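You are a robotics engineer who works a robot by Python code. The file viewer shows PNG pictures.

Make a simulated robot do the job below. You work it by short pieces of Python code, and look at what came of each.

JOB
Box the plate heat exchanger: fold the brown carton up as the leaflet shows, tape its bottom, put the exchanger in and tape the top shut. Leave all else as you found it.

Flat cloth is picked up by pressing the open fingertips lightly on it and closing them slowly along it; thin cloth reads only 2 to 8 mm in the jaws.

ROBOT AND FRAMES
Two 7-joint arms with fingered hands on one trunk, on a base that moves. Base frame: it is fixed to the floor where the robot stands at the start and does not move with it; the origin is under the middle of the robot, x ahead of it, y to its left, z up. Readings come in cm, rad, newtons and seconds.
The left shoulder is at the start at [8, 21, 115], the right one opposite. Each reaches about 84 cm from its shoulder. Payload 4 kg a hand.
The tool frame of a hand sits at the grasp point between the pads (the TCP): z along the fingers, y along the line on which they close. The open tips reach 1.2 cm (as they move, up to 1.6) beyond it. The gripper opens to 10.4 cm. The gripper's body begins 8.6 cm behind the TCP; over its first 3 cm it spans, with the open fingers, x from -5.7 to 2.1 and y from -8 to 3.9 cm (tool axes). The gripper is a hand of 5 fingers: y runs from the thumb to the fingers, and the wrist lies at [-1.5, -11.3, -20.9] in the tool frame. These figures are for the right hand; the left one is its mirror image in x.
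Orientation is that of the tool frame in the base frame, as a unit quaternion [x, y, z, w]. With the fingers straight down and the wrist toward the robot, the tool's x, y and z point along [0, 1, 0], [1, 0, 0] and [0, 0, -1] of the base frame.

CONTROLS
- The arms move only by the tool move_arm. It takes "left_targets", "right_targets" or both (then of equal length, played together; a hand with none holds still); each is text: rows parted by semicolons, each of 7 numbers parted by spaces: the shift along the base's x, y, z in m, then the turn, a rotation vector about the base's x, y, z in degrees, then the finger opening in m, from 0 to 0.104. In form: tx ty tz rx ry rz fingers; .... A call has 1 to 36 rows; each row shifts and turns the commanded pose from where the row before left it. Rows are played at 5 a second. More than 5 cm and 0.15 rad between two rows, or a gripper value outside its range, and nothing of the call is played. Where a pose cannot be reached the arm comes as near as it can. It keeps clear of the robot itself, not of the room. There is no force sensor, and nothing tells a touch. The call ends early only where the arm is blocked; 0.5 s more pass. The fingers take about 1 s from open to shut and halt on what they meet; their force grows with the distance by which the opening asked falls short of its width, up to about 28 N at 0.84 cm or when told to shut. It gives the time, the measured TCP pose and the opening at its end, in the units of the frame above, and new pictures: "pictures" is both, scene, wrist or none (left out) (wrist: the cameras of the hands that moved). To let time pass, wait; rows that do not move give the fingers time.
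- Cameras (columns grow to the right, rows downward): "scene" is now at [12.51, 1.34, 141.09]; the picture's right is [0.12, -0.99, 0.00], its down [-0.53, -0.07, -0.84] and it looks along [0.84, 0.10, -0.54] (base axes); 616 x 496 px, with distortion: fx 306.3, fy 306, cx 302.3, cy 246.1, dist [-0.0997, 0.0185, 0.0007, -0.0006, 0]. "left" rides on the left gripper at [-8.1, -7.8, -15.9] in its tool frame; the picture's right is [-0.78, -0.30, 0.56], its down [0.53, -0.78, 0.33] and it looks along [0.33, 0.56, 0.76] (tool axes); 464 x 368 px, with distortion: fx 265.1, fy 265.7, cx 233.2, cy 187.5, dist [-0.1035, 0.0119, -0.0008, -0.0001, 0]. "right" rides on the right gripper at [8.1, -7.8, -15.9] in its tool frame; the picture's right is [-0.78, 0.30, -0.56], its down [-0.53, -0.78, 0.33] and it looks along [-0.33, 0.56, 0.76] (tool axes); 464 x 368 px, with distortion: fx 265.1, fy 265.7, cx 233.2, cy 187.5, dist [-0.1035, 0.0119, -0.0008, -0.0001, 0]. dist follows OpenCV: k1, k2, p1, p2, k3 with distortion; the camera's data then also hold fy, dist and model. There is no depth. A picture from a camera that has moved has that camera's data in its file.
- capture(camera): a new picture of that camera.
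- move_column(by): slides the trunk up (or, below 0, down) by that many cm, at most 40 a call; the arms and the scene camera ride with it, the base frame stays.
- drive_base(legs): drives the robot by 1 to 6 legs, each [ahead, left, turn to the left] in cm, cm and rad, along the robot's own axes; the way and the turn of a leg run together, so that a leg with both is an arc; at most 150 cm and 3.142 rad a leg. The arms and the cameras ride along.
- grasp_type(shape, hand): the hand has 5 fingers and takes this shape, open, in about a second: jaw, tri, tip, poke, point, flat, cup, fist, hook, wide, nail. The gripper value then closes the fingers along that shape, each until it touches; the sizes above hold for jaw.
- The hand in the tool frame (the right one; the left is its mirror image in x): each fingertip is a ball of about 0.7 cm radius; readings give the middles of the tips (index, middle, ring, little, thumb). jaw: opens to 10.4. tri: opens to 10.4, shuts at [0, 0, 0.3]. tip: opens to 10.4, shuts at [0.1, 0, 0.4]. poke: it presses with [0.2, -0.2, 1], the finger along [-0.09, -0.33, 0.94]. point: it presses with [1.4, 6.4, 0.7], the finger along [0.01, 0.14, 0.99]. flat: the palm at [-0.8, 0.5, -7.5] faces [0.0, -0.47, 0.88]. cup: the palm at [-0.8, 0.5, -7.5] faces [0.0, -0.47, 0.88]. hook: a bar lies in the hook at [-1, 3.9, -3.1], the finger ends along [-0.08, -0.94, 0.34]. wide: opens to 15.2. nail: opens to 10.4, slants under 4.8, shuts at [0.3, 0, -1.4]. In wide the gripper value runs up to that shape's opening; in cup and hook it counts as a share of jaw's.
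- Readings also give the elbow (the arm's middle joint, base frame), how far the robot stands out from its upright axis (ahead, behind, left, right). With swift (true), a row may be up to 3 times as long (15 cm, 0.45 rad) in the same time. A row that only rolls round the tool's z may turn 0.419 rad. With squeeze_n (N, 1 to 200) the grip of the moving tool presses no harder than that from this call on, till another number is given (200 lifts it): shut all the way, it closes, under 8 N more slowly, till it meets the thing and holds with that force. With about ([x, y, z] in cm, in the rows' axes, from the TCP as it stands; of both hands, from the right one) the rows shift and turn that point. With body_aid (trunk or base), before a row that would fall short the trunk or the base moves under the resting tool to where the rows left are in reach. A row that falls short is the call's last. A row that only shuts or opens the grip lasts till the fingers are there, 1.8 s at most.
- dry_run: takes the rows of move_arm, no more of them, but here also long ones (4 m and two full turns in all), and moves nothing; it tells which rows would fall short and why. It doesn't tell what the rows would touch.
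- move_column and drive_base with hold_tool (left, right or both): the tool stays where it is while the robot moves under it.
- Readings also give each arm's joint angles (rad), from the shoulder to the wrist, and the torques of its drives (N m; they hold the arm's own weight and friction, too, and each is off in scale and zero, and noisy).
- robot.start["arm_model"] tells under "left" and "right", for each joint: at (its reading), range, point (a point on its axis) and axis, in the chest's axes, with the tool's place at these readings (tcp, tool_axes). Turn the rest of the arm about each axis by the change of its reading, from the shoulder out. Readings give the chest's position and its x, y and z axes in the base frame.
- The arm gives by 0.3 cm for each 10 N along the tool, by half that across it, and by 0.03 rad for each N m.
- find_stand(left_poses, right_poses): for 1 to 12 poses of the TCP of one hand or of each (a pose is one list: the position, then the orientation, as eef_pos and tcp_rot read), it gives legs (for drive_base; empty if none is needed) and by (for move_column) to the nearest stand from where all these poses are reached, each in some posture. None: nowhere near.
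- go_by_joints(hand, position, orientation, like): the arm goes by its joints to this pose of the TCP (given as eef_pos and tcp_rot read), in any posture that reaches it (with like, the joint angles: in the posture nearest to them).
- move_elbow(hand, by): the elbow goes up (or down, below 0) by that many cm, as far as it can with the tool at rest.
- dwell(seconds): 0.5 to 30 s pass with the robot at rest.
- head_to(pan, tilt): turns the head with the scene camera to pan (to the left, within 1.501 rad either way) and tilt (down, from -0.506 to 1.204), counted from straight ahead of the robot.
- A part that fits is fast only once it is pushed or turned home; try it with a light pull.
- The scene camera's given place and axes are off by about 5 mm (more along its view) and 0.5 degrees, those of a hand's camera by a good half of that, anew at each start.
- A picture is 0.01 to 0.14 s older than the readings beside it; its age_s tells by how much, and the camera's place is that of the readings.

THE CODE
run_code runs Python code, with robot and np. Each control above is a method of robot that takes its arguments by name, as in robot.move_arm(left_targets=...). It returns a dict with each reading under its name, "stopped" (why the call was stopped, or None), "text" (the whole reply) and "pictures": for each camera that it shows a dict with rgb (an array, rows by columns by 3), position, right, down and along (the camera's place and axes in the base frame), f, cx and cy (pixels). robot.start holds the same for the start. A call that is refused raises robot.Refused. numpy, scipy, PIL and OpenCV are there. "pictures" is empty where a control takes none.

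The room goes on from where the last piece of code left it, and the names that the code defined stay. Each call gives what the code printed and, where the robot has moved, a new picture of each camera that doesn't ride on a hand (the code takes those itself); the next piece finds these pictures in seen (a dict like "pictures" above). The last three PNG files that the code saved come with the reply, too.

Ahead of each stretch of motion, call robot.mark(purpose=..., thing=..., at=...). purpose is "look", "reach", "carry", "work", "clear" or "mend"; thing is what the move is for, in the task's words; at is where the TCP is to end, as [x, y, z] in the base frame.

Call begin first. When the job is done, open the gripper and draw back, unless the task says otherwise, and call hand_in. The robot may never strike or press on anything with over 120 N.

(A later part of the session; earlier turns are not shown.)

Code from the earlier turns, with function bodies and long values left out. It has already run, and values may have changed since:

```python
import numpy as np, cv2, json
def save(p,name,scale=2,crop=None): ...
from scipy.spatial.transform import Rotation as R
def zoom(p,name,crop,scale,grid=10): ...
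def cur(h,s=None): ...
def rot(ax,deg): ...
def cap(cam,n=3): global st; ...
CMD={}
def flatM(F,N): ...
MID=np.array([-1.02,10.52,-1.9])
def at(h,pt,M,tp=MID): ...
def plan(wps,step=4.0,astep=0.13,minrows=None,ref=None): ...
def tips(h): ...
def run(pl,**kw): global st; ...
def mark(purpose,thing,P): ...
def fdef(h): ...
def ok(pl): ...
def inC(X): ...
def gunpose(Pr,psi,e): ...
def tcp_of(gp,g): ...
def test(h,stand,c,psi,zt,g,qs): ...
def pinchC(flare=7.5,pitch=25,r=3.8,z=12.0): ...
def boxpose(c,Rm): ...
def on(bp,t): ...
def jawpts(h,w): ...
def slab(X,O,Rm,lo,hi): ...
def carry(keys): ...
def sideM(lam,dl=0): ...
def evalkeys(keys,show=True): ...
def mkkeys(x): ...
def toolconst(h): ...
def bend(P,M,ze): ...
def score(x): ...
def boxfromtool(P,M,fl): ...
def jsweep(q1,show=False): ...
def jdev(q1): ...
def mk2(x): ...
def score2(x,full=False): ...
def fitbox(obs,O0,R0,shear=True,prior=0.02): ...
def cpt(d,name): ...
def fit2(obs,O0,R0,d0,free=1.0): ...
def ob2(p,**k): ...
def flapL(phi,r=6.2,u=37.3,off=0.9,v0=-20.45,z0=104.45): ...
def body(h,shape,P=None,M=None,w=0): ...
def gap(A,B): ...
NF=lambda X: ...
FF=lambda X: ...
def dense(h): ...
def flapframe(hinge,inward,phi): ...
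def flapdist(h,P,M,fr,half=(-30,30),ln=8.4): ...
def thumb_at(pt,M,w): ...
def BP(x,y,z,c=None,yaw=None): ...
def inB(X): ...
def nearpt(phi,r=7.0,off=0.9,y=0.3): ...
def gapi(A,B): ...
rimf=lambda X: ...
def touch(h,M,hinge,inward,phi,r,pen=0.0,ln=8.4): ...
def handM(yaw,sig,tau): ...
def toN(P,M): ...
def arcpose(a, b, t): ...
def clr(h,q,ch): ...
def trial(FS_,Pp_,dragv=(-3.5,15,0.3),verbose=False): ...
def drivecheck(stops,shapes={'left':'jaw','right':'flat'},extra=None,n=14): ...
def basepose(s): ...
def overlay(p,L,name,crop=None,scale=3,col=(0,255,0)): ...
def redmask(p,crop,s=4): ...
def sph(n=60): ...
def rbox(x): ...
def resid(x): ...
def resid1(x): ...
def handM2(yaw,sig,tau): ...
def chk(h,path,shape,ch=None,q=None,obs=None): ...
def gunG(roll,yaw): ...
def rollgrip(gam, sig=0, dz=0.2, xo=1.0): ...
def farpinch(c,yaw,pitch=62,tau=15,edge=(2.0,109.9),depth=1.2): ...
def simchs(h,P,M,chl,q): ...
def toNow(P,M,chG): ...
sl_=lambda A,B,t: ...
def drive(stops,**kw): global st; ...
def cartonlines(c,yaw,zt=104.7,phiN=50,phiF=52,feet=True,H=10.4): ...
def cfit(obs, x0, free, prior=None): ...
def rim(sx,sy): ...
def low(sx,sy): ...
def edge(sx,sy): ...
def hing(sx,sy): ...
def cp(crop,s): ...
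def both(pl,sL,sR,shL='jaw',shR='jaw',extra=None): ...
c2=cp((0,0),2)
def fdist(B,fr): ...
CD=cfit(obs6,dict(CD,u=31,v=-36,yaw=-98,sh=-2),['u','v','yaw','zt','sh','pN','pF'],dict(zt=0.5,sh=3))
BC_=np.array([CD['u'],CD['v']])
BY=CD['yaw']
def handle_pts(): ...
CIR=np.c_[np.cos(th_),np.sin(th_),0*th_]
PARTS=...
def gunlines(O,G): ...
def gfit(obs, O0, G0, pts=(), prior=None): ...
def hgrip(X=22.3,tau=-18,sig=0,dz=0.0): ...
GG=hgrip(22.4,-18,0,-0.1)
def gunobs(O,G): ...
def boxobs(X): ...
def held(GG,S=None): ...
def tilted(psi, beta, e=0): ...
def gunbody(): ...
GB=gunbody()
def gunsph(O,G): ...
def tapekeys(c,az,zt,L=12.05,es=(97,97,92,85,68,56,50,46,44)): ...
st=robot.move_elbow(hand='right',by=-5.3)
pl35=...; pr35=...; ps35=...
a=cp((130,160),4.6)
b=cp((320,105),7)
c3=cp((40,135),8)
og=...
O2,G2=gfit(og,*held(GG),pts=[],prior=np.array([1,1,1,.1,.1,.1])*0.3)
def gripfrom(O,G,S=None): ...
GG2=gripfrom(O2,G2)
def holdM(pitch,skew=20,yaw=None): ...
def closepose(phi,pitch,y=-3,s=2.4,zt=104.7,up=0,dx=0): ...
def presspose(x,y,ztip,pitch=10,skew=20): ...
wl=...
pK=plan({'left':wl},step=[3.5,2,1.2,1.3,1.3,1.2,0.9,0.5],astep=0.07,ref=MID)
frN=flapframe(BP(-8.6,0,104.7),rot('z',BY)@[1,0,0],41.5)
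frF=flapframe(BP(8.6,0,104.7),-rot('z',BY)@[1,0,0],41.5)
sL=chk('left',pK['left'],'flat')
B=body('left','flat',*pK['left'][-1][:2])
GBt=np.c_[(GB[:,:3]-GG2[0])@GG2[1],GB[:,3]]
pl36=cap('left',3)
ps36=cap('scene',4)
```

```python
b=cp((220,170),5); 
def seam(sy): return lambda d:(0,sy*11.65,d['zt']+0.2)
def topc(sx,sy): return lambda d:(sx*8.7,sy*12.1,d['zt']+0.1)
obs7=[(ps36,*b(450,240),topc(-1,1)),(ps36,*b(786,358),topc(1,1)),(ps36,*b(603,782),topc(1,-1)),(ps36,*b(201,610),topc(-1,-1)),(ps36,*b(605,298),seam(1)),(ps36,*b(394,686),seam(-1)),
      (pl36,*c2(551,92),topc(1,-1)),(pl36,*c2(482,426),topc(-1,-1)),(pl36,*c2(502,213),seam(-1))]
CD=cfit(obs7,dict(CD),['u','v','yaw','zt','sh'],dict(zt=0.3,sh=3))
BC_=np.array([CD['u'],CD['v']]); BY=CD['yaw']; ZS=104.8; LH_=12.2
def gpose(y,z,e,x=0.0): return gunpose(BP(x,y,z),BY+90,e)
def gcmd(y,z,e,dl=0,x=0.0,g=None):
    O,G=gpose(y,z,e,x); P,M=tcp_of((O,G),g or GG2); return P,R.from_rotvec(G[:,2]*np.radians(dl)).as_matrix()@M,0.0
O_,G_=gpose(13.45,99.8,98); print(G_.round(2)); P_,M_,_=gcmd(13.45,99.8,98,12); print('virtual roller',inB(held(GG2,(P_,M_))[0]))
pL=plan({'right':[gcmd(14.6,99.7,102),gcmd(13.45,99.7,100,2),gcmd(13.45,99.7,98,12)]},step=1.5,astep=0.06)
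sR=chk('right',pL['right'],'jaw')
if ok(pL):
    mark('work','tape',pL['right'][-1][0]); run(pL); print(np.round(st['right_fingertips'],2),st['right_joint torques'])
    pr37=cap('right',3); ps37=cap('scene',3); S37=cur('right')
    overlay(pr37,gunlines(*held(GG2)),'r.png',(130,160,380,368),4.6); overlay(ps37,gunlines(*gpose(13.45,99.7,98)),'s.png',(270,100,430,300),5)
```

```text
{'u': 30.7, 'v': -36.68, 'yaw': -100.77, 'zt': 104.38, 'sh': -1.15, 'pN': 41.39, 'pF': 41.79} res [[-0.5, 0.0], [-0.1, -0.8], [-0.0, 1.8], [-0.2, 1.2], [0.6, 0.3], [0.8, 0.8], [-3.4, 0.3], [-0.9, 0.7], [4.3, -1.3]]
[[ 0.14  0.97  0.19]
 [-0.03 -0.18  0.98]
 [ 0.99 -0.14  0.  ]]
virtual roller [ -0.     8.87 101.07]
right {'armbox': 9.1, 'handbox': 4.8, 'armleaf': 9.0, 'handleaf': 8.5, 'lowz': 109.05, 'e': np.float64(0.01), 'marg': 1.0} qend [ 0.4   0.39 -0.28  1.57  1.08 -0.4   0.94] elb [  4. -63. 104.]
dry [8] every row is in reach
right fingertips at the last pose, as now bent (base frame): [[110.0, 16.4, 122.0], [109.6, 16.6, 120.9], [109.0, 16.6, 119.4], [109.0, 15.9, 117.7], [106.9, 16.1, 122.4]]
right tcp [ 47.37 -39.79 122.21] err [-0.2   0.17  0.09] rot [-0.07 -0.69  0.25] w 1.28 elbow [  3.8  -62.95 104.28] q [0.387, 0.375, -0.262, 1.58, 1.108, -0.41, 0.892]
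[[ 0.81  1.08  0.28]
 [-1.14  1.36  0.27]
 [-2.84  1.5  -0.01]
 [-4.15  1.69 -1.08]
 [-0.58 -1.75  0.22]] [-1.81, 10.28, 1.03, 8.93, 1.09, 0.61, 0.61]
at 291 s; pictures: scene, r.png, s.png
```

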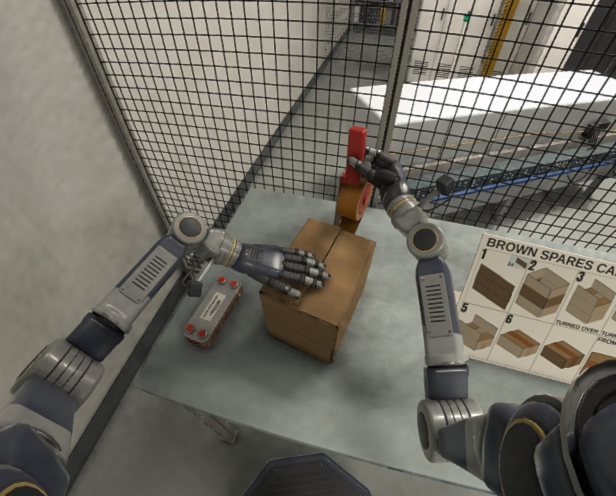

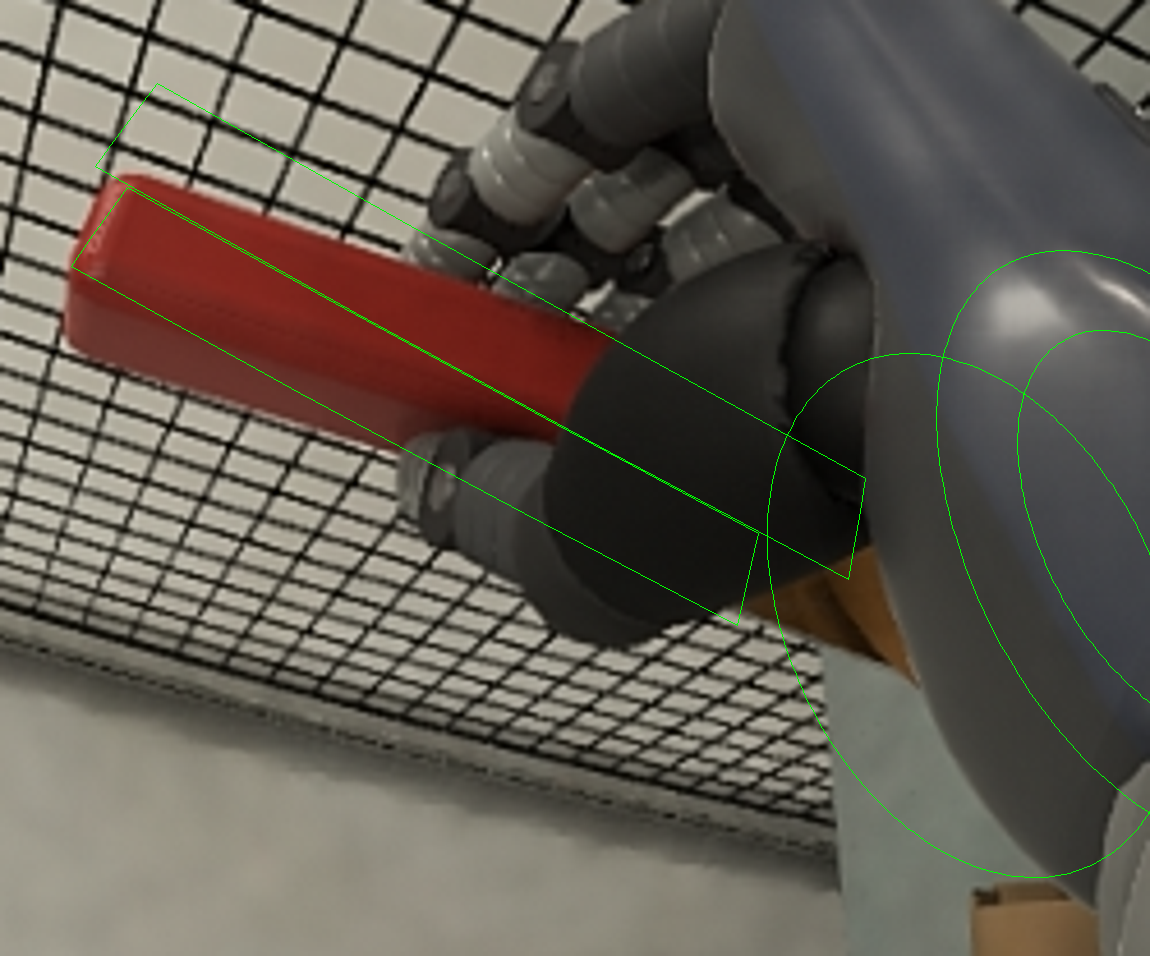

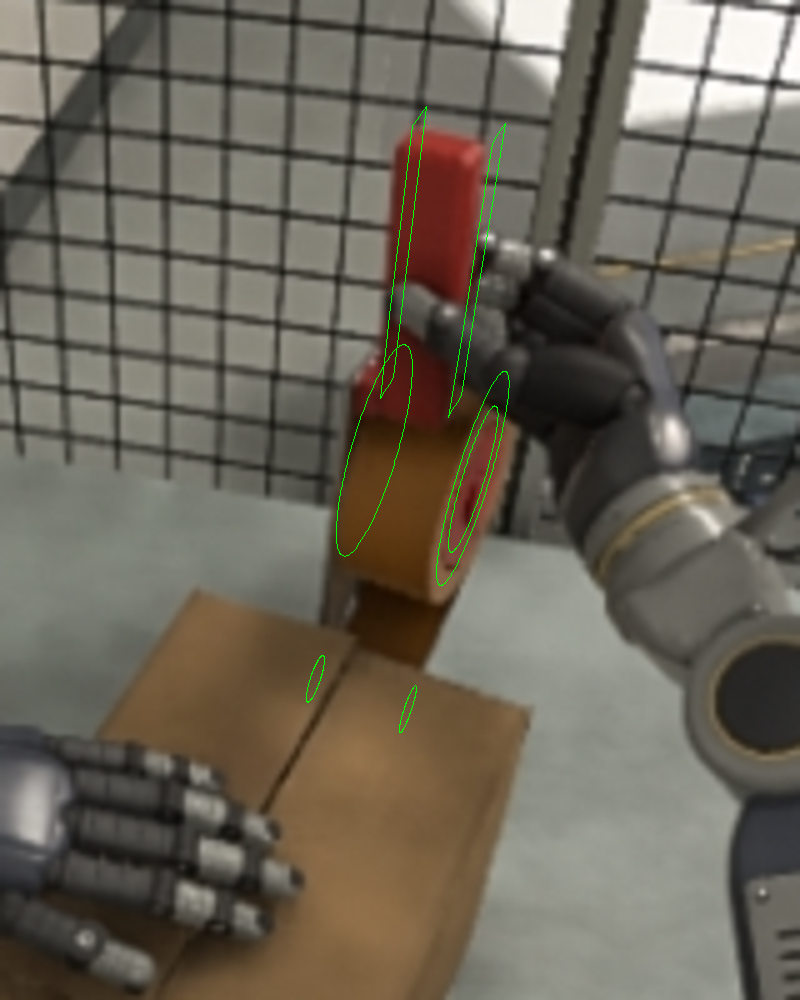

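```python
a=cp((130,160),4.6); b=cp((270,100),5)
og=[(pr37,'handle',[a(*x) for x in ((125,176),(250,208),(400,260),(610,335),(85,240),(65,320),(200,392),(390,448))]),
    (pr37,'roll',[a(*x) for x in ((835,590),(870,645),(912,682))]),
    (ps37,'handle',[b(*x) for x in ((392,200),(380,350),(482,170),(468,280),(450,400))]),
    (ps37,'roll',[b(*x) for x in ((335,540),(432,603),(480,555),(515,440))])]
O3,G3=gfit(og,*gpose(13.45,99.7,98),pts=[],prior=np.array([1,1,1,.1,.1,.1])*0.3)
def gstate(O,G):
    Gb=rot('z',-BY)@G; print('roller in box',inB(O).round(2),'e %.1f'%np.degrees(np.arctan2(Gb[2,0],-Gb[1,0])),'Z in box',Gb[:,2].round(3))
gstate(O3,G3); GG3=gripfrom(O3,G3)
overlay(pr37,gunlines(O3,G3),'r.png',(130,160,380,368),4.6); overlay(ps37,gunlines(O3,G3),'s.png',(300,110,400,260),7); zoom(ps37,'g1.png',(300,110,400,260),7,0)
```

```text
O [ 43.38 -39.53  99.58] X [0.15 0.01 0.99] Y [ 0.95 -0.27 -0.14] rms 0.67 max 2.1
roller in box [ 0.43 12.99 99.58] e 98.6 Z in box [-1.    0.08 -0.05]
grip [22.97  0.58 -0.27] rot vs nominal [-0.6 -0.7  5.7]
at 291 s; pictures: r.png, s.png, g1.png
```

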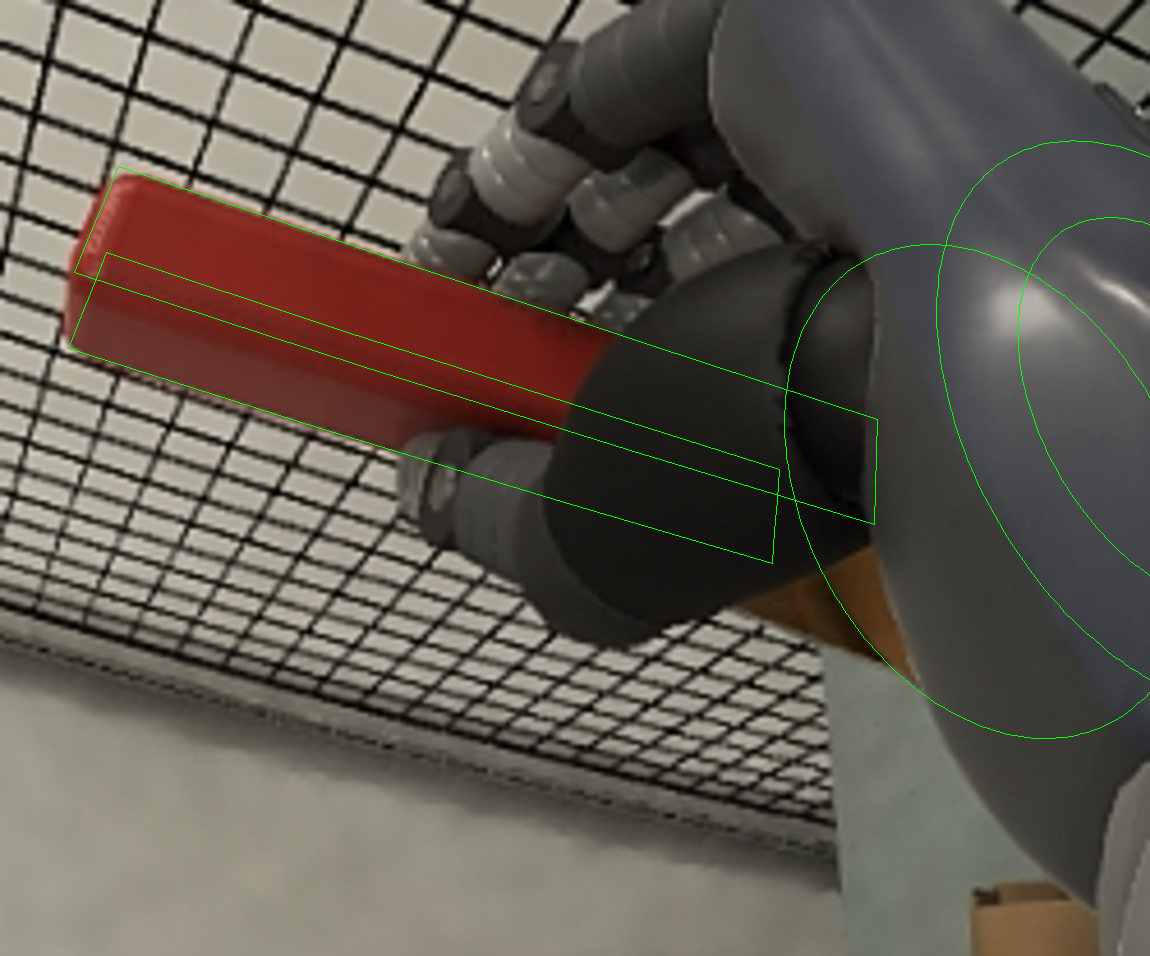

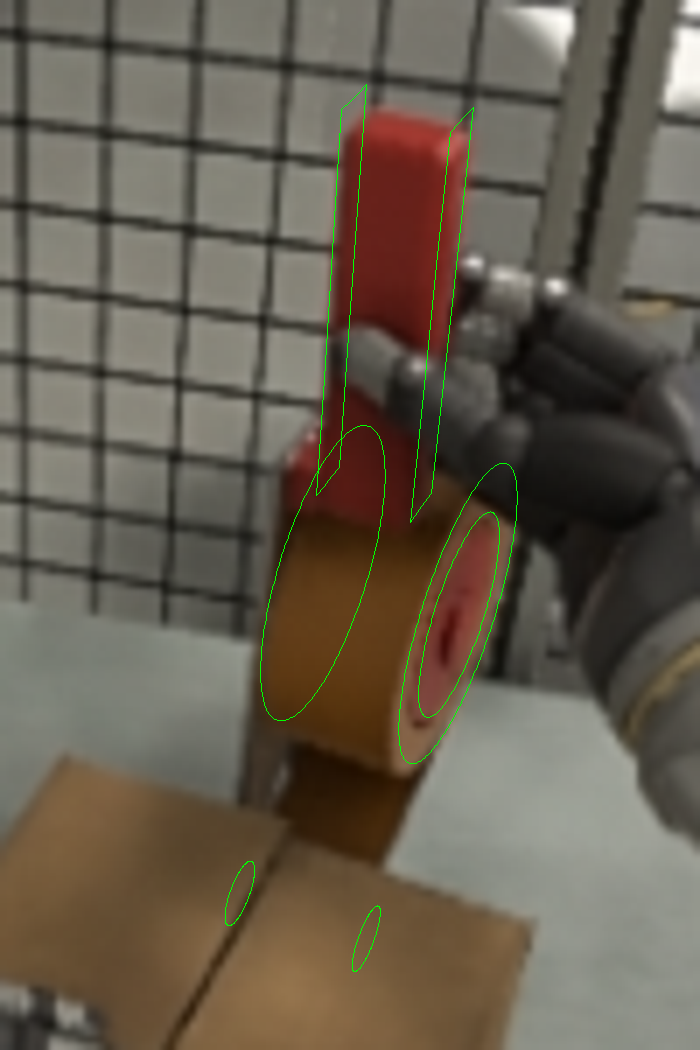

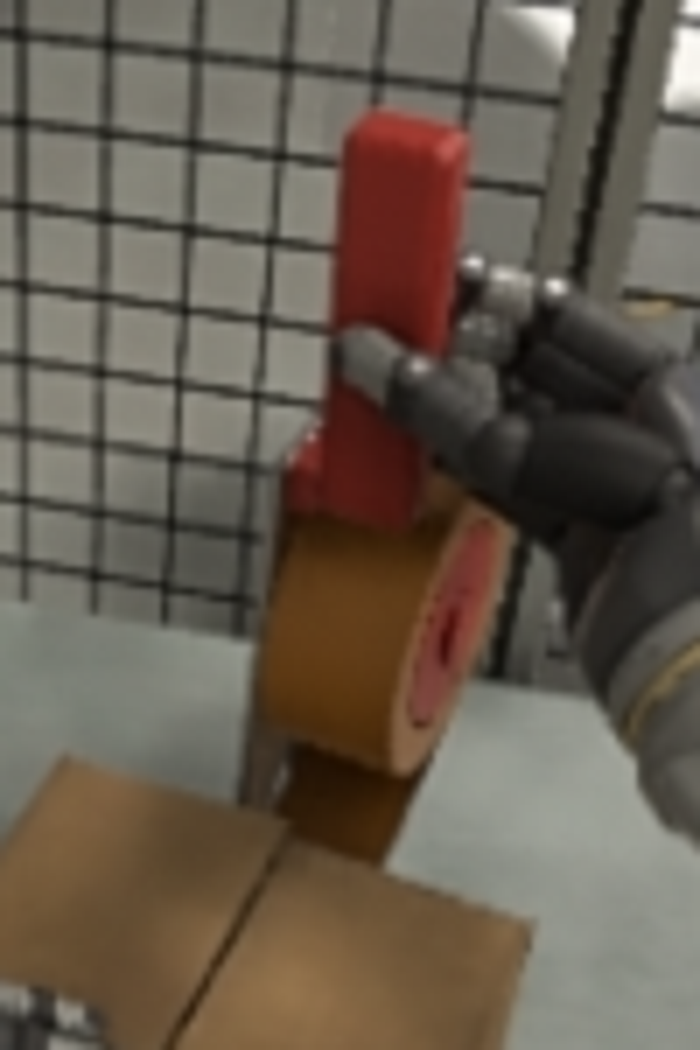

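```python
ks=[(13.45,101.5,95),(13.45,103.3,88),(13.45,104.5,79),(13.05,105.55,72),(12.0,106.05,68),(5.0,106.05,65)]
pM=plan({'right':[gcmd(y,z,e,0,x=-0.1,g=GG3) for y,z,e in ks]},step=[1.3,1.5,1.5,1.5,1.5,1.4],astep=0.06)
sR=chk('right',pM['right'],'jaw'); print([inB(held(GG3,p[:2])[0]).round(1).tolist() for p in pM['right']]); print(np.array([x[0] for x in sR])[::3].round(2))
GBt=np.c_[(GB[:,:3]-GG3[0])@GG3[1],GB[:,3]]
both({'left':[(*CMD['left'],0.1)]*len(sR),'right':pM['right']},[(np.array(st['left_joint angles']),)]*len(sR),sR,'flat','jaw',GBt)
if ok(pM):
    mark('work','tape',pM['right'][-1][0]); run(pM); print(np.round(st['right_fingertips'],2),st['right_joint torques'])
    pr38=cap('right',3); ps38=cap('scene',3); pl38=cap('left',3); S38=cur('right')
    overlay(pr38,gunlines(*held(GG3)),'r.png',None,2); zoom(ps38,'s.png',(240,120,420,340),5,0); save(pl38,'l.png')
```

```text
right {'armbox': 10.4, 'handbox': 5.6, 'armleaf': 12.7, 'handleaf': 12.2, 'lowz': 110.11, 'e': np.float64(0.02), 'marg': 0.57} qend [ 0.29 -0.08 -0.29  1.99  1.99 -0.48 -0.46] elb [-10. -64. 103.]
[[0.3, 13.3, 100.6], [-0.1, 13.4, 101.5], [-0.1, 13.6, 102.2], [-0.1, 13.6, 102.8], [-0.1, 13.5, 103.3], [-0.1, 13.5, 103.7], [-0.1, 13.5, 104.1], [-0.1, 13.4, 104.5], [-0.1, 13.3, 104.9], [-0.1, 13.2, 105.2], [-0.1, 13.0, 105.6], [-0.1, 12.6, 105.8], [-0.1, 12.0, 106.0], [-0.1, 10.9, 106.1], [-0.1, 9.7, 106.1], [-0.1, 8.6, 106.1], [-0.1, 7.4, 106.1], [-0.1, 6.2, 106.1], [-0.1, 5.0, 106.0]]
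[[ 0.41  0.4  -0.28  1.56  1.23 -0.43  0.8 ]
 [ 0.43  0.38 -0.29  1.61  1.43 -0.45  0.56]
 [ 0.41  0.31 -0.29  1.68  1.61 -0.44  0.27]
 [ 0.38  0.25 -0.26  1.73  1.79 -0.47 -0.02]
 [ 0.34  0.16 -0.24  1.8   1.92 -0.51 -0.26]
 [ 0.32  0.05 -0.26  1.9   1.94 -0.49 -0.33]
 [ 0.29 -0.08 -0.29  1.99  1.99 -0.48 -0.46]]
between [12.1, 11.9, 11.9, 11.8, 11.6, 11.5, 11.4, 11.3, 11.1, 11.0, 10.7, 10.2, 9.6, 8.6, 7.5, 6.4, 5.3, 4.2, 3.1]
dry [19] every row is in reach
right fingertips at the last pose, as now bent (base frame): [[88.1, 12.2, 128.4], [89.0, 12.9, 126.9], [89.9, 13.3, 125.4], [90.9, 12.8, 124.0], [86.1, 12.2, 125.8]]
right tcp [ 25.96 -35.86 127.63] err [-0.59  0.21  0.52] rot [ 0.22 -1.19  0.29] w 1.27 elbow [ -9.13 -63.5  103.11] q [0.297, -0.082, -0.297, 2.009, 1.997, -0.485, -0.476]
[[ 0.63  1.42  0.41]
 [-1.23  1.44  0.41]
 [-2.79  1.33 -0.11]
 [-4.23  1.23 -1.22]
 [ 0.66 -1.55  0.3 ]] [-0.25, 0.66, 1.0, 3.61, -0.15, 0.02, 0.19]
at 295 s; pictures: scene, r.png, s.png, l.png
```

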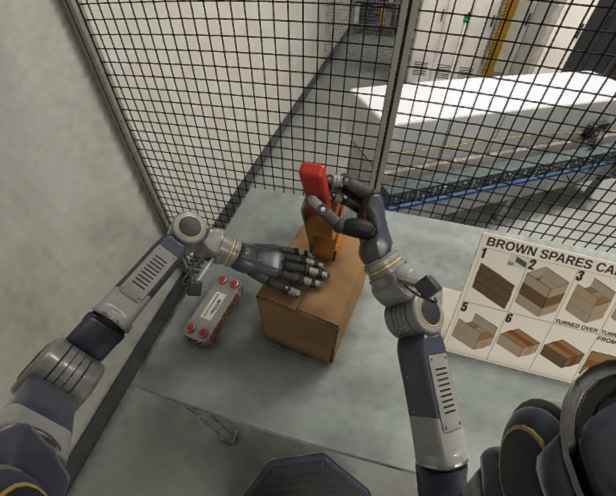

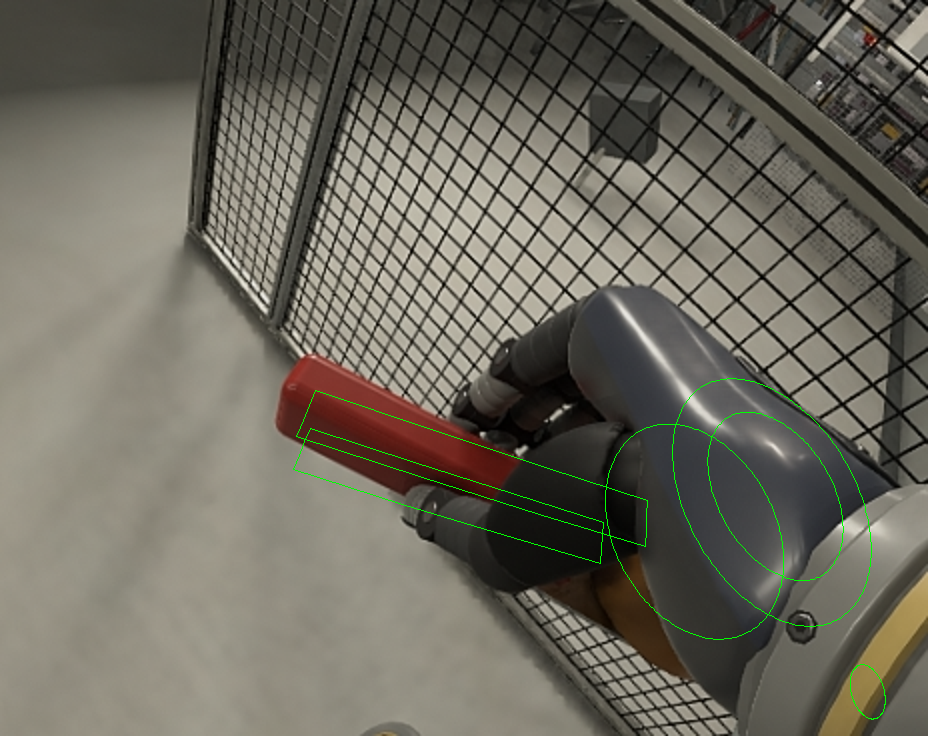

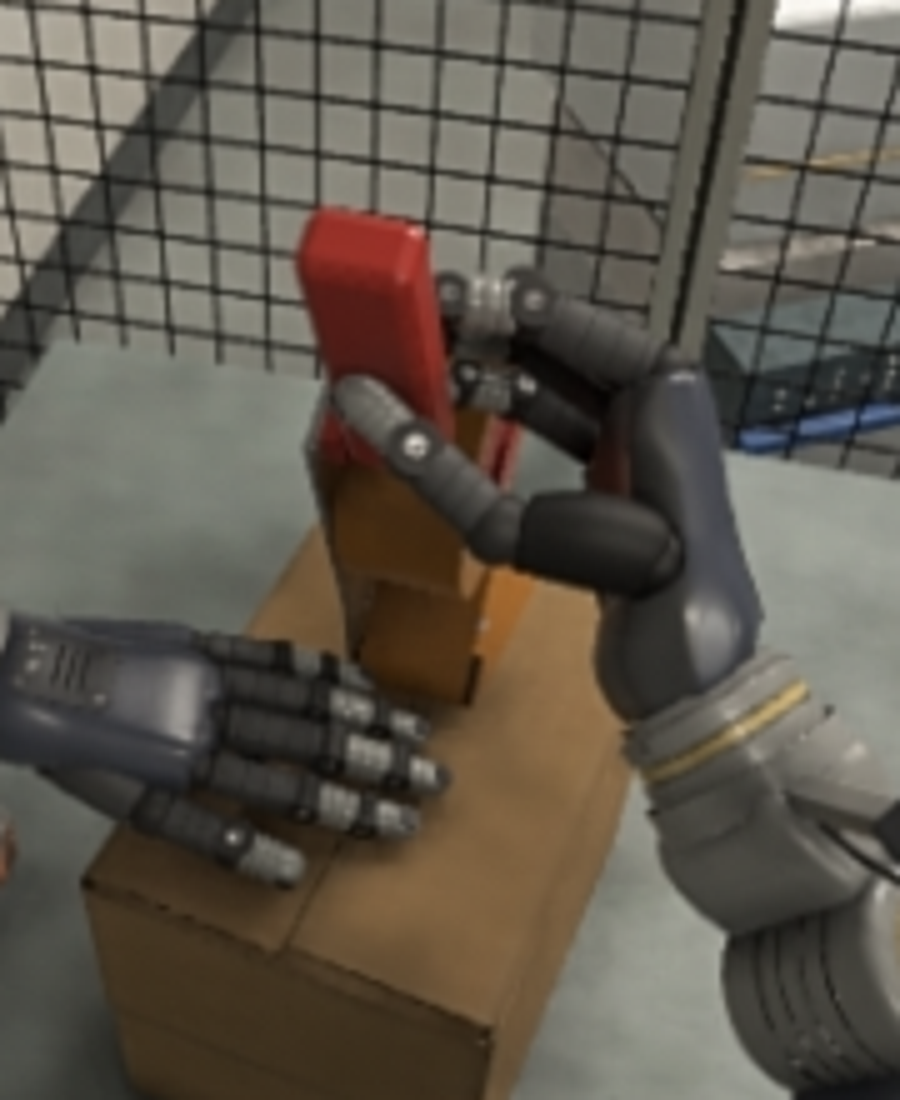

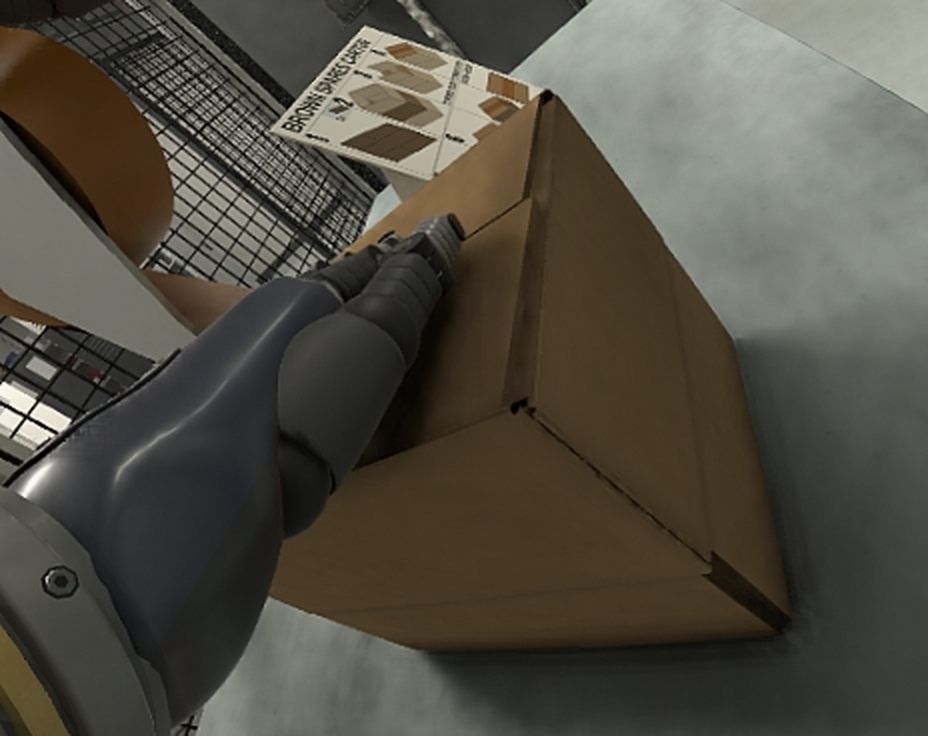

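```python
zoom(pr38,'r.png',(130,160,380,368),4.6,20); zoom(ps38,'s.png',(250,150,390,345),6,10)
```

```text
at 295 s; pictures: r.png, s.png
```

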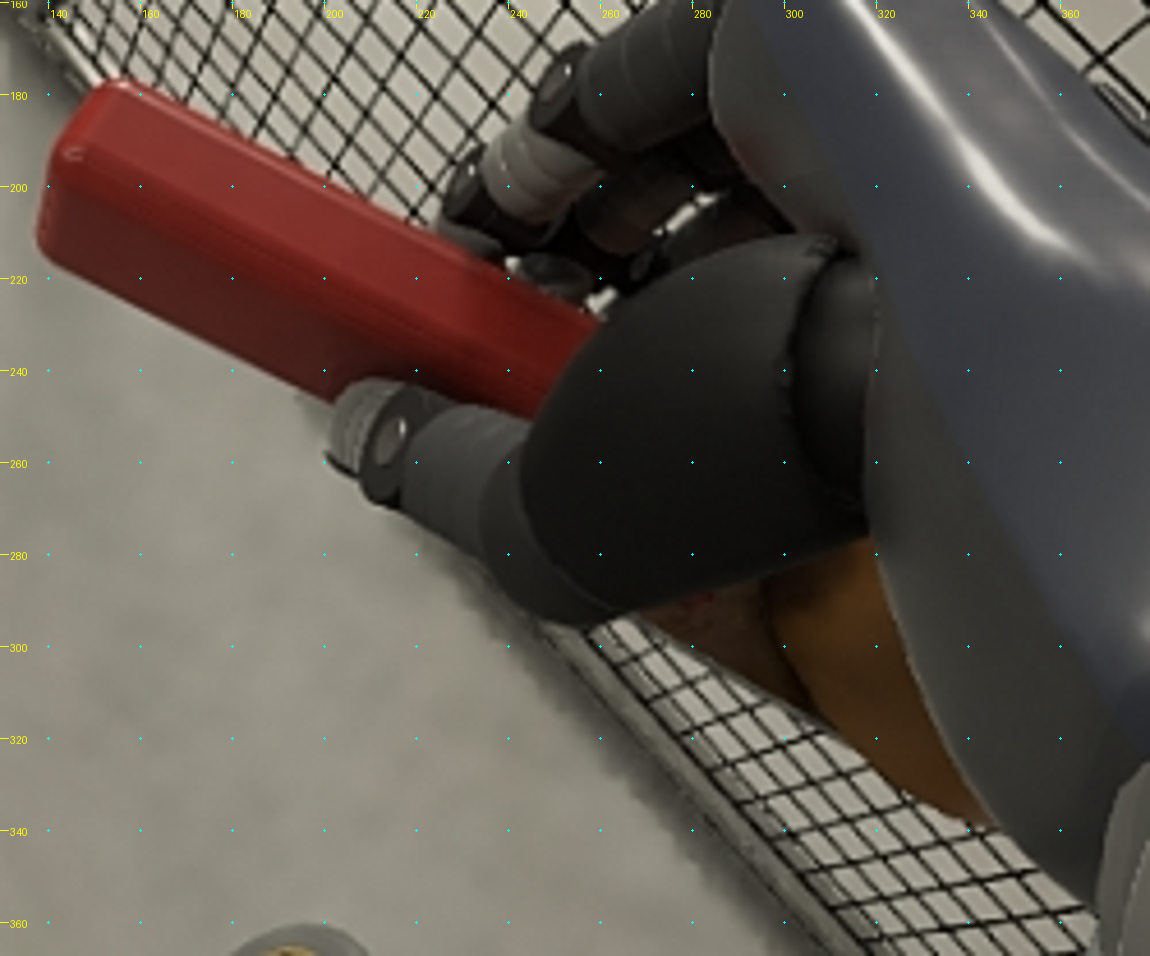

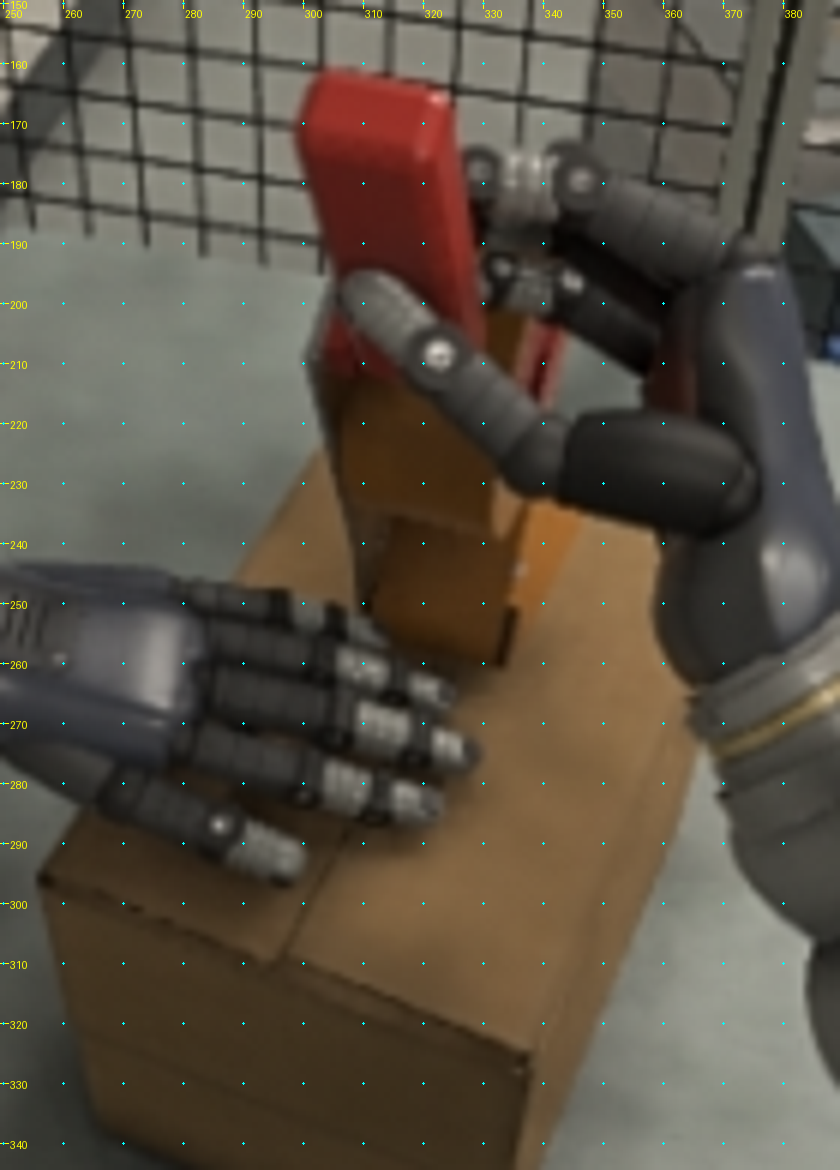

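```python
a=cp((130,160),4.6); b=cp((250,150),6)
PARTS['roller']=np.r_[CIR*1.25+[0,0,-2.5],CIR*1.25+[0,0,2.5]]
og=[(pr38,'handle',[a(*x) for x in ((120,76),(250,142),(430,232),(600,322),(75,118),(38,235),(180,327),(330,402))]),
    (pr38,'roll',[a(*x) for x in ((762,610),(795,685),(860,760),(930,808),(985,828))]),
    (ps38,'handle',[b(*x) for x in ((385,76),(298,130),(320,230),(457,130),(480,290))]),
    (ps38,'roller',[b(*x) for x in ((450,655),(505,660),(514,620))]),
    (pl38,'roll',[c2(*x) for x in ((20,28),(120,85),(172,190),(150,255))])]
O4,G4=gfit(og,*gpose(1.5,106.05,73),pts=[],prior=np.array([1,1,1,.1,.1,.1])*0.3)
obs8=[(ps38,*b(530,1062),topc(1,-1)),(ps38,*b(40,882),topc(-1,-1)),(pl38,*c2(551,92),topc(1,-1)),(pl38,*c2(522,408),topc(-1,-1)),(ps38,*b(283,960),seam(-1)),(pl38,*c2(527,198),seam(-1))]
CD8=cfit(obs8,dict(CD),['u','v','yaw','zt','sh'],dict(zt=0.3,sh=5,yaw=1.5))
gstate(O4,G4); GG4=gripfrom(O4,G4)
overlay(pr38,gunlines(O4,G4),'r.png',(130,160,380,368),4.6); overlay(ps38,gunlines(O4,G4),'s.png',(250,150,390,345),6); overlay(pl38,gunlines(O4,G4),'l.png',None,2)
print([inB(t).round(2).tolist() for t in tips('left')])
```

```text
O [ 31.99 -36.22 106.4 ] X [-0.3   0.02  0.95] Y [ 0.95 -0.07  0.3 ] rms 1.38 max 5.1
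{'u': 29.93, 'v': -36.38, 'yaw': -100.25, 'zt': 104.52, 'sh': 1.77, 'pN': 41.39, 'pF': 41.79} res [[1.7, 0.9], [0.1, -0.1], [-1.3, -1.3], [0.2, 0.8], [0.7, -0.2], [0.3, 0.0]]
roller in box [ -0.7    1.19 106.4 ] e 72.4 Z in box [-0.99 -0.11  0.  ]
grip [22.06  0.71 -0.04] rot vs nominal [-6.5 -2.4 -2.7]
[[1.76, -5.56, 105.4], [2.03, -2.98, 105.41], [0.43, -1.35, 105.79], [-2.67, -0.12, 106.32], [-1.48, -9.71, 106.05]]
at 295 s; pictures: r.png, s.png, l.png
```

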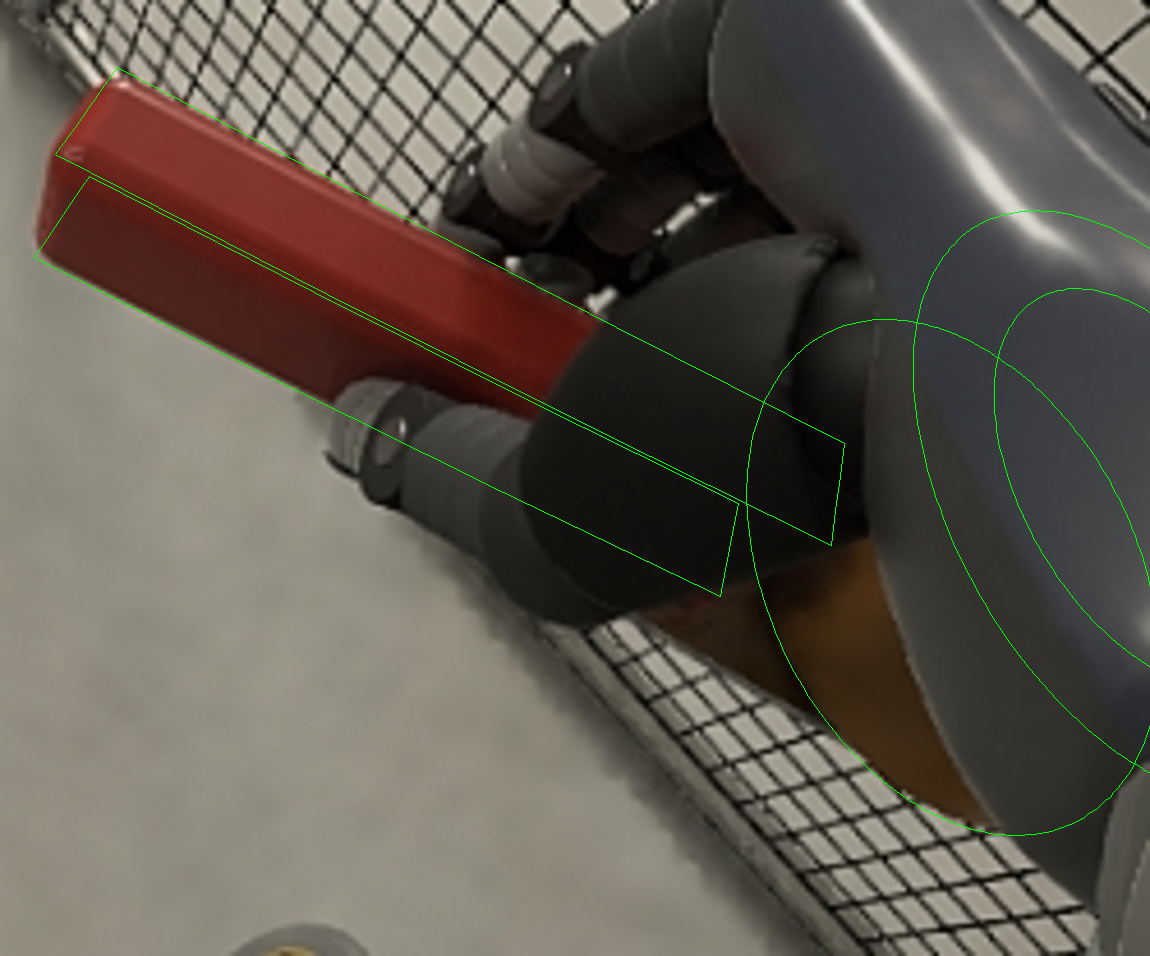

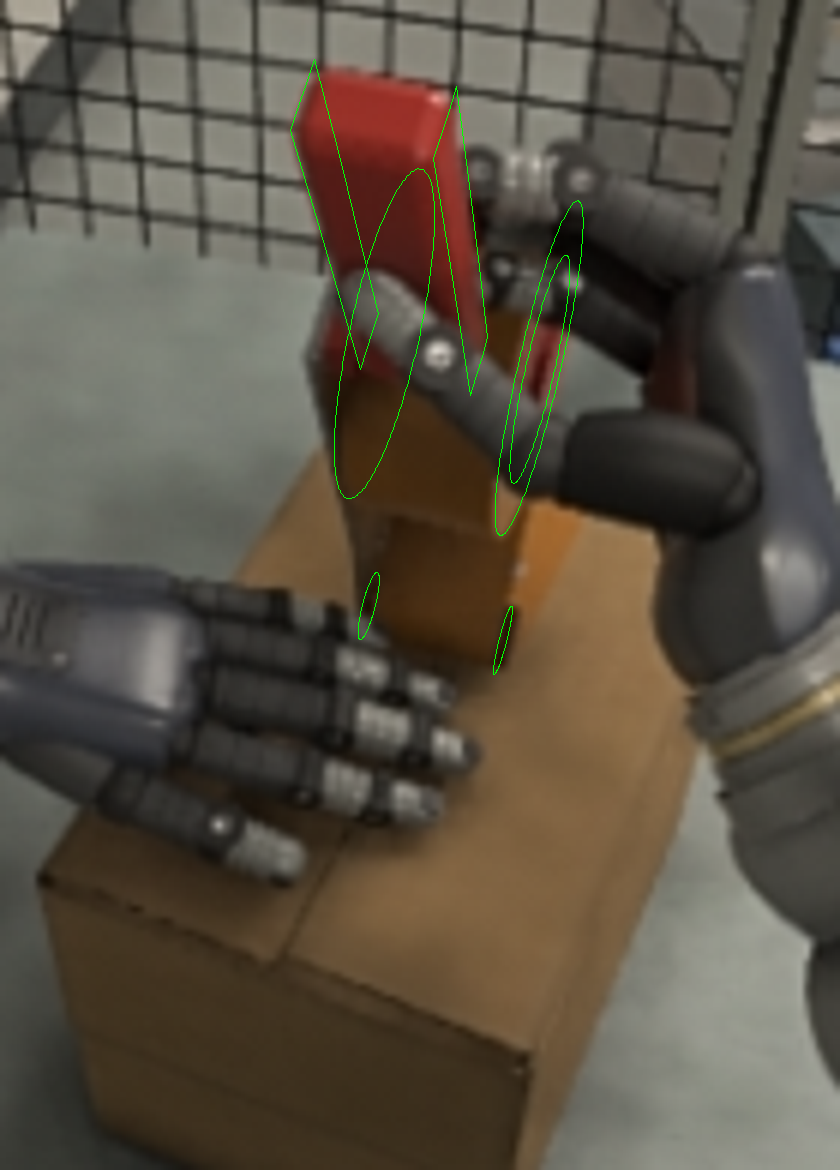

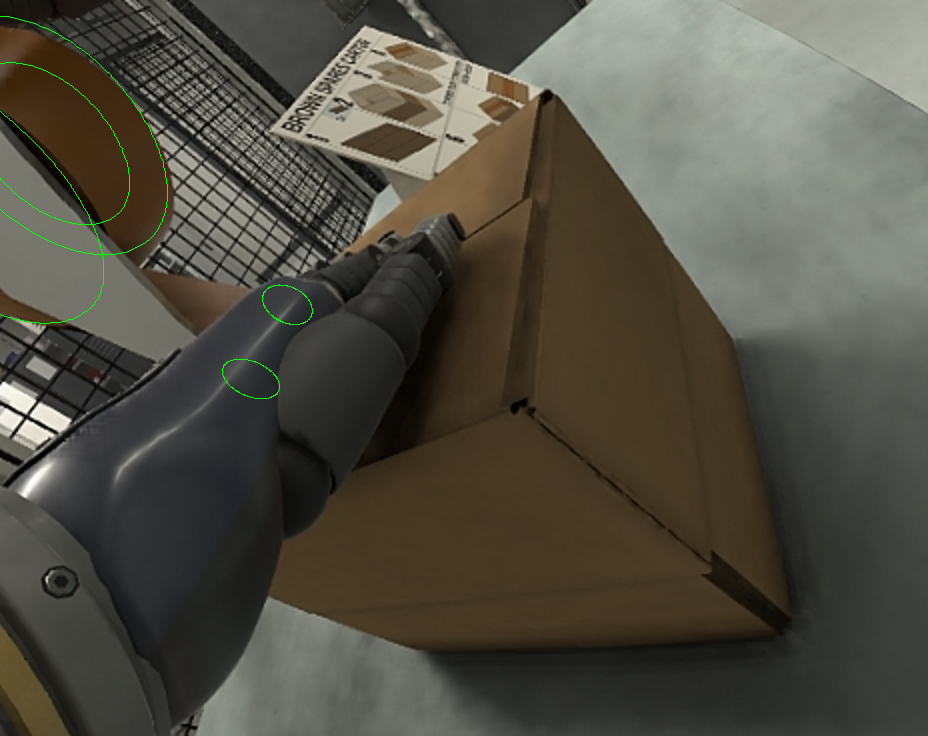

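```python
BC_=np.array([30.0,-36.42]); BY=-100.5
gstate(O4,G4)
def gmix(theta,roll,piv,X):
    n=hgrip(22.4,-18); return np.array([X,0.6,-0.1]),R.from_rotvec(np.radians([roll,piv,theta])).as_matrix()@n[1]
GG5=gmix(3.5,-3.5,-1.8,22.5)
P0_,M0_=CMD['right']; hold=(P0_,M0_,0.0)
wl=[presspose(2.0,-3.0,106.6,10),presspose(-1.5,-3.6,107.0,11),presspose(-4.7,-3.6,106.3,12),presspose(-4.9,-3.6,104.5,13)]
pN=plan({'left':wl},step=[1.0,2,2,0.9],ref=MID); n=len(pN['left'])
pR=plan({'right':[gcmd(1.2,106.05,62,g=gmix(1.5,-5,-2,22.3)),gcmd(-3,106.05,56,g=GG5),gcmd(-9.5,106.05,52,g=GG5)]},step=[1.5,1.5,1.4],astep=0.06)
pM={'left':pN['left']+[pN['left'][-1]]*len(pR['right']),'right':[hold]*n+pR['right']}
sL=chk('left',pM['left'],'flat'); sR=chk('right',pM['right'],'jaw'); GBt=np.c_[(GB[:,:3]-GG5[0])@GG5[1],GB[:,3]]; both(pM,sL,sR,'flat','jaw',GBt)
print([inB(held(GG5,p[:2])[0]).round(1).tolist() for p in pR['right']]); print([inB(p[0]).round(1).tolist() for p in [hold]+pR['right']][:6]); print(np.array([x[0] for x in sR])[n::3].round(2),[x[2].round(0) for x in sR[n::3]])
print(ok(pM))
```

```text
roller in box [ -0.56   1.92 106.4 ] e 72.4 Z in box [-0.99 -0.11  0.  ]
left {'armbox': 13.6, 'handbox': -1.0, 'armleaf': 55.6, 'handleaf': 31.1, 'lowz': 103.75, 'e': np.float64(0.01), 'marg': 0.59} qend [ 0.52  0.97 -1.14  1.04  1.76 -1.4  -1.53] elb [ -7.  -3. 115.]
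right {'armbox': 8.9, 'handbox': 5.9, 'armleaf': 23.5, 'handleaf': 23.0, 'lowz': 105.51, 'e': np.float64(0.01), 'marg': 0.43} qend [ 0.32 -0.72 -0.56  2.11  2.31 -0.83 -1.49] elb [-27. -65. 111.]
between [2.2, 2.2, 2.3, 3.0, 4.0, 4.8, 5.5, 5.8, 6.3, 5.8, 5.3, 5.0, 4.6, 4.0, 3.5, 2.8, 2.2, 1.8, 1.7, 1.8, 1.9, 2.0, 2.3, 2.9]
[[-0.2, 4.0, 106.1], [-0.1, 3.3, 106.1], [-0.0, 2.7, 106.2], [0.1, 2.0, 106.2], [0.1, 1.0, 106.2], [0.1, -0.0, 106.1], [0.0, -1.0, 106.1], [0.0, -2.0, 106.1], [-0.0, -3.0, 106.0], [-0.0, -4.1, 106.0], [-0.0, -5.1, 106.0], [0.0, -6.2, 106.0], [-0.0, -7.3, 106.0], [-0.0, -8.4, 106.0], [-0.0, -9.5, 106.0]]
[[0.3, -3.5, 127.1], [0.2, -4.8, 126.8], [0.2, -6.1, 126.5], [0.1, -7.4, 126.3], [0.1, -8.7, 126.0], [0.1, -10.0, 125.8]]
[[ 0.3  -0.12 -0.31  2.    2.07 -0.48 -0.6 ]
 [ 0.33 -0.26 -0.42  2.04  2.27 -0.53 -0.99]
 [ 0.33 -0.38 -0.45  2.07  2.29 -0.6  -1.12]
 [ 0.33 -0.5  -0.49  2.1   2.3  -0.69 -1.24]
 [ 0.32 -0.64 -0.53  2.11  2.31 -0.77 -1.39]] [array([-11., -64., 103.]), array([-15., -64., 104.]), array([-18., -64., 106.]), array([-22., -64., 107.]), array([-25., -65., 110.])]
dry [24, 24] every row is in reach
left fingertips at the last pose, as now bent (base frame): [[84.0, 16.9, 104.5], [86.6, 17.1, 104.5], [88.0, 19.0, 104.9], [88.6, 22.2, 105.7], [79.3, 19.3, 105.5]]
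right fingertips at the last pose, as now bent (base frame): [[68.9, 8.9, 125.6], [70.0, 9.6, 124.3], [71.0, 9.8, 123.0], [72.1, 9.3, 121.8], [66.6, 8.5, 123.6]]
True
at 295 s; pictures: scene
```

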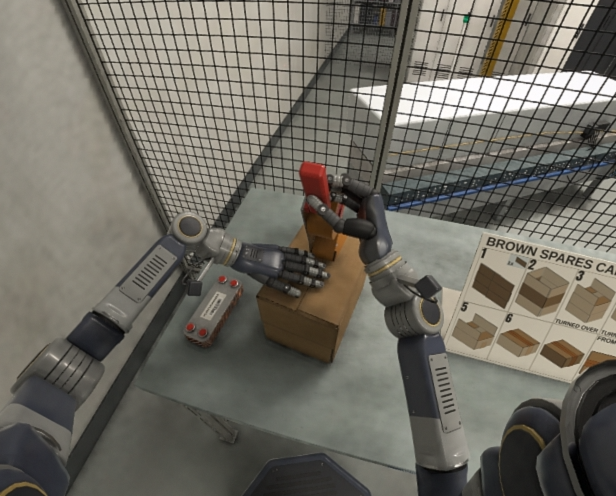

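```python
mark('work','tape',pM['right'][-1][0]); run(pM); print(np.round(st['right_fingertips'],2),st['right_joint torques']); print(fdef('left')); print([inB(t).round(2).tolist() for t in tips('left')])
pr39=cap('right',3); ps39=cap('scene',3); pl39=cap('left',3); S39=cur('right')
overlay(pr39,gunlines(*held(GG5)),'r.png',(130,160,380,368),4.6); overlay(ps39,gunlines(*held(GG5)),'s.png',(200,190,400,380),5.5); overlay(pl39,gunlines(*held(GG5)),'l.png',None,2)
```

```text
left tcp [ 24.99 -21.38 100.12] err [-0.21  0.18  0.39] rot [-1.73 -0.07  0.17] w 9.6 elbow [ -7.51  -3.26 114.52] q [0.538, 0.956, -1.124, 1.054, 1.77, -1.417, -1.525]
right tcp [  7.24 -32.26 124.19] err [-0.24  0.09  0.04] rot [ 0.07 -0.12  0.17] w 1.29 elbow [-26.94 -64.21 112.02] q [0.339, -0.745, -0.565, 2.114, 2.29, -0.86, -1.477]
[[ 0.6   1.14  0.41]
 [-1.02  1.38  0.37]
 [-2.68  1.59 -0.2 ]
 [-4.2   1.73 -1.28]
 [-0.17 -1.84  0.25]] [-0.36, -3.33, -0.85, 5.72, 0.5, -0.55, 0.24]
[[-0.07, -0.07, 0.0], [0.13, 0.1, 0.02], [-0.04, 0.01, -0.06], [0.07, 0.06, -0.29], [0.14, 0.03, 0.03]]
[[-5.48, -6.29, 105.27], [-5.15, -3.69, 105.15], [-6.74, -2.07, 105.59], [-9.83, -0.86, 106.25], [-8.58, -10.44, 105.98]]
at 301 s; pictures: scene, r.png, s.png, l.png
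```

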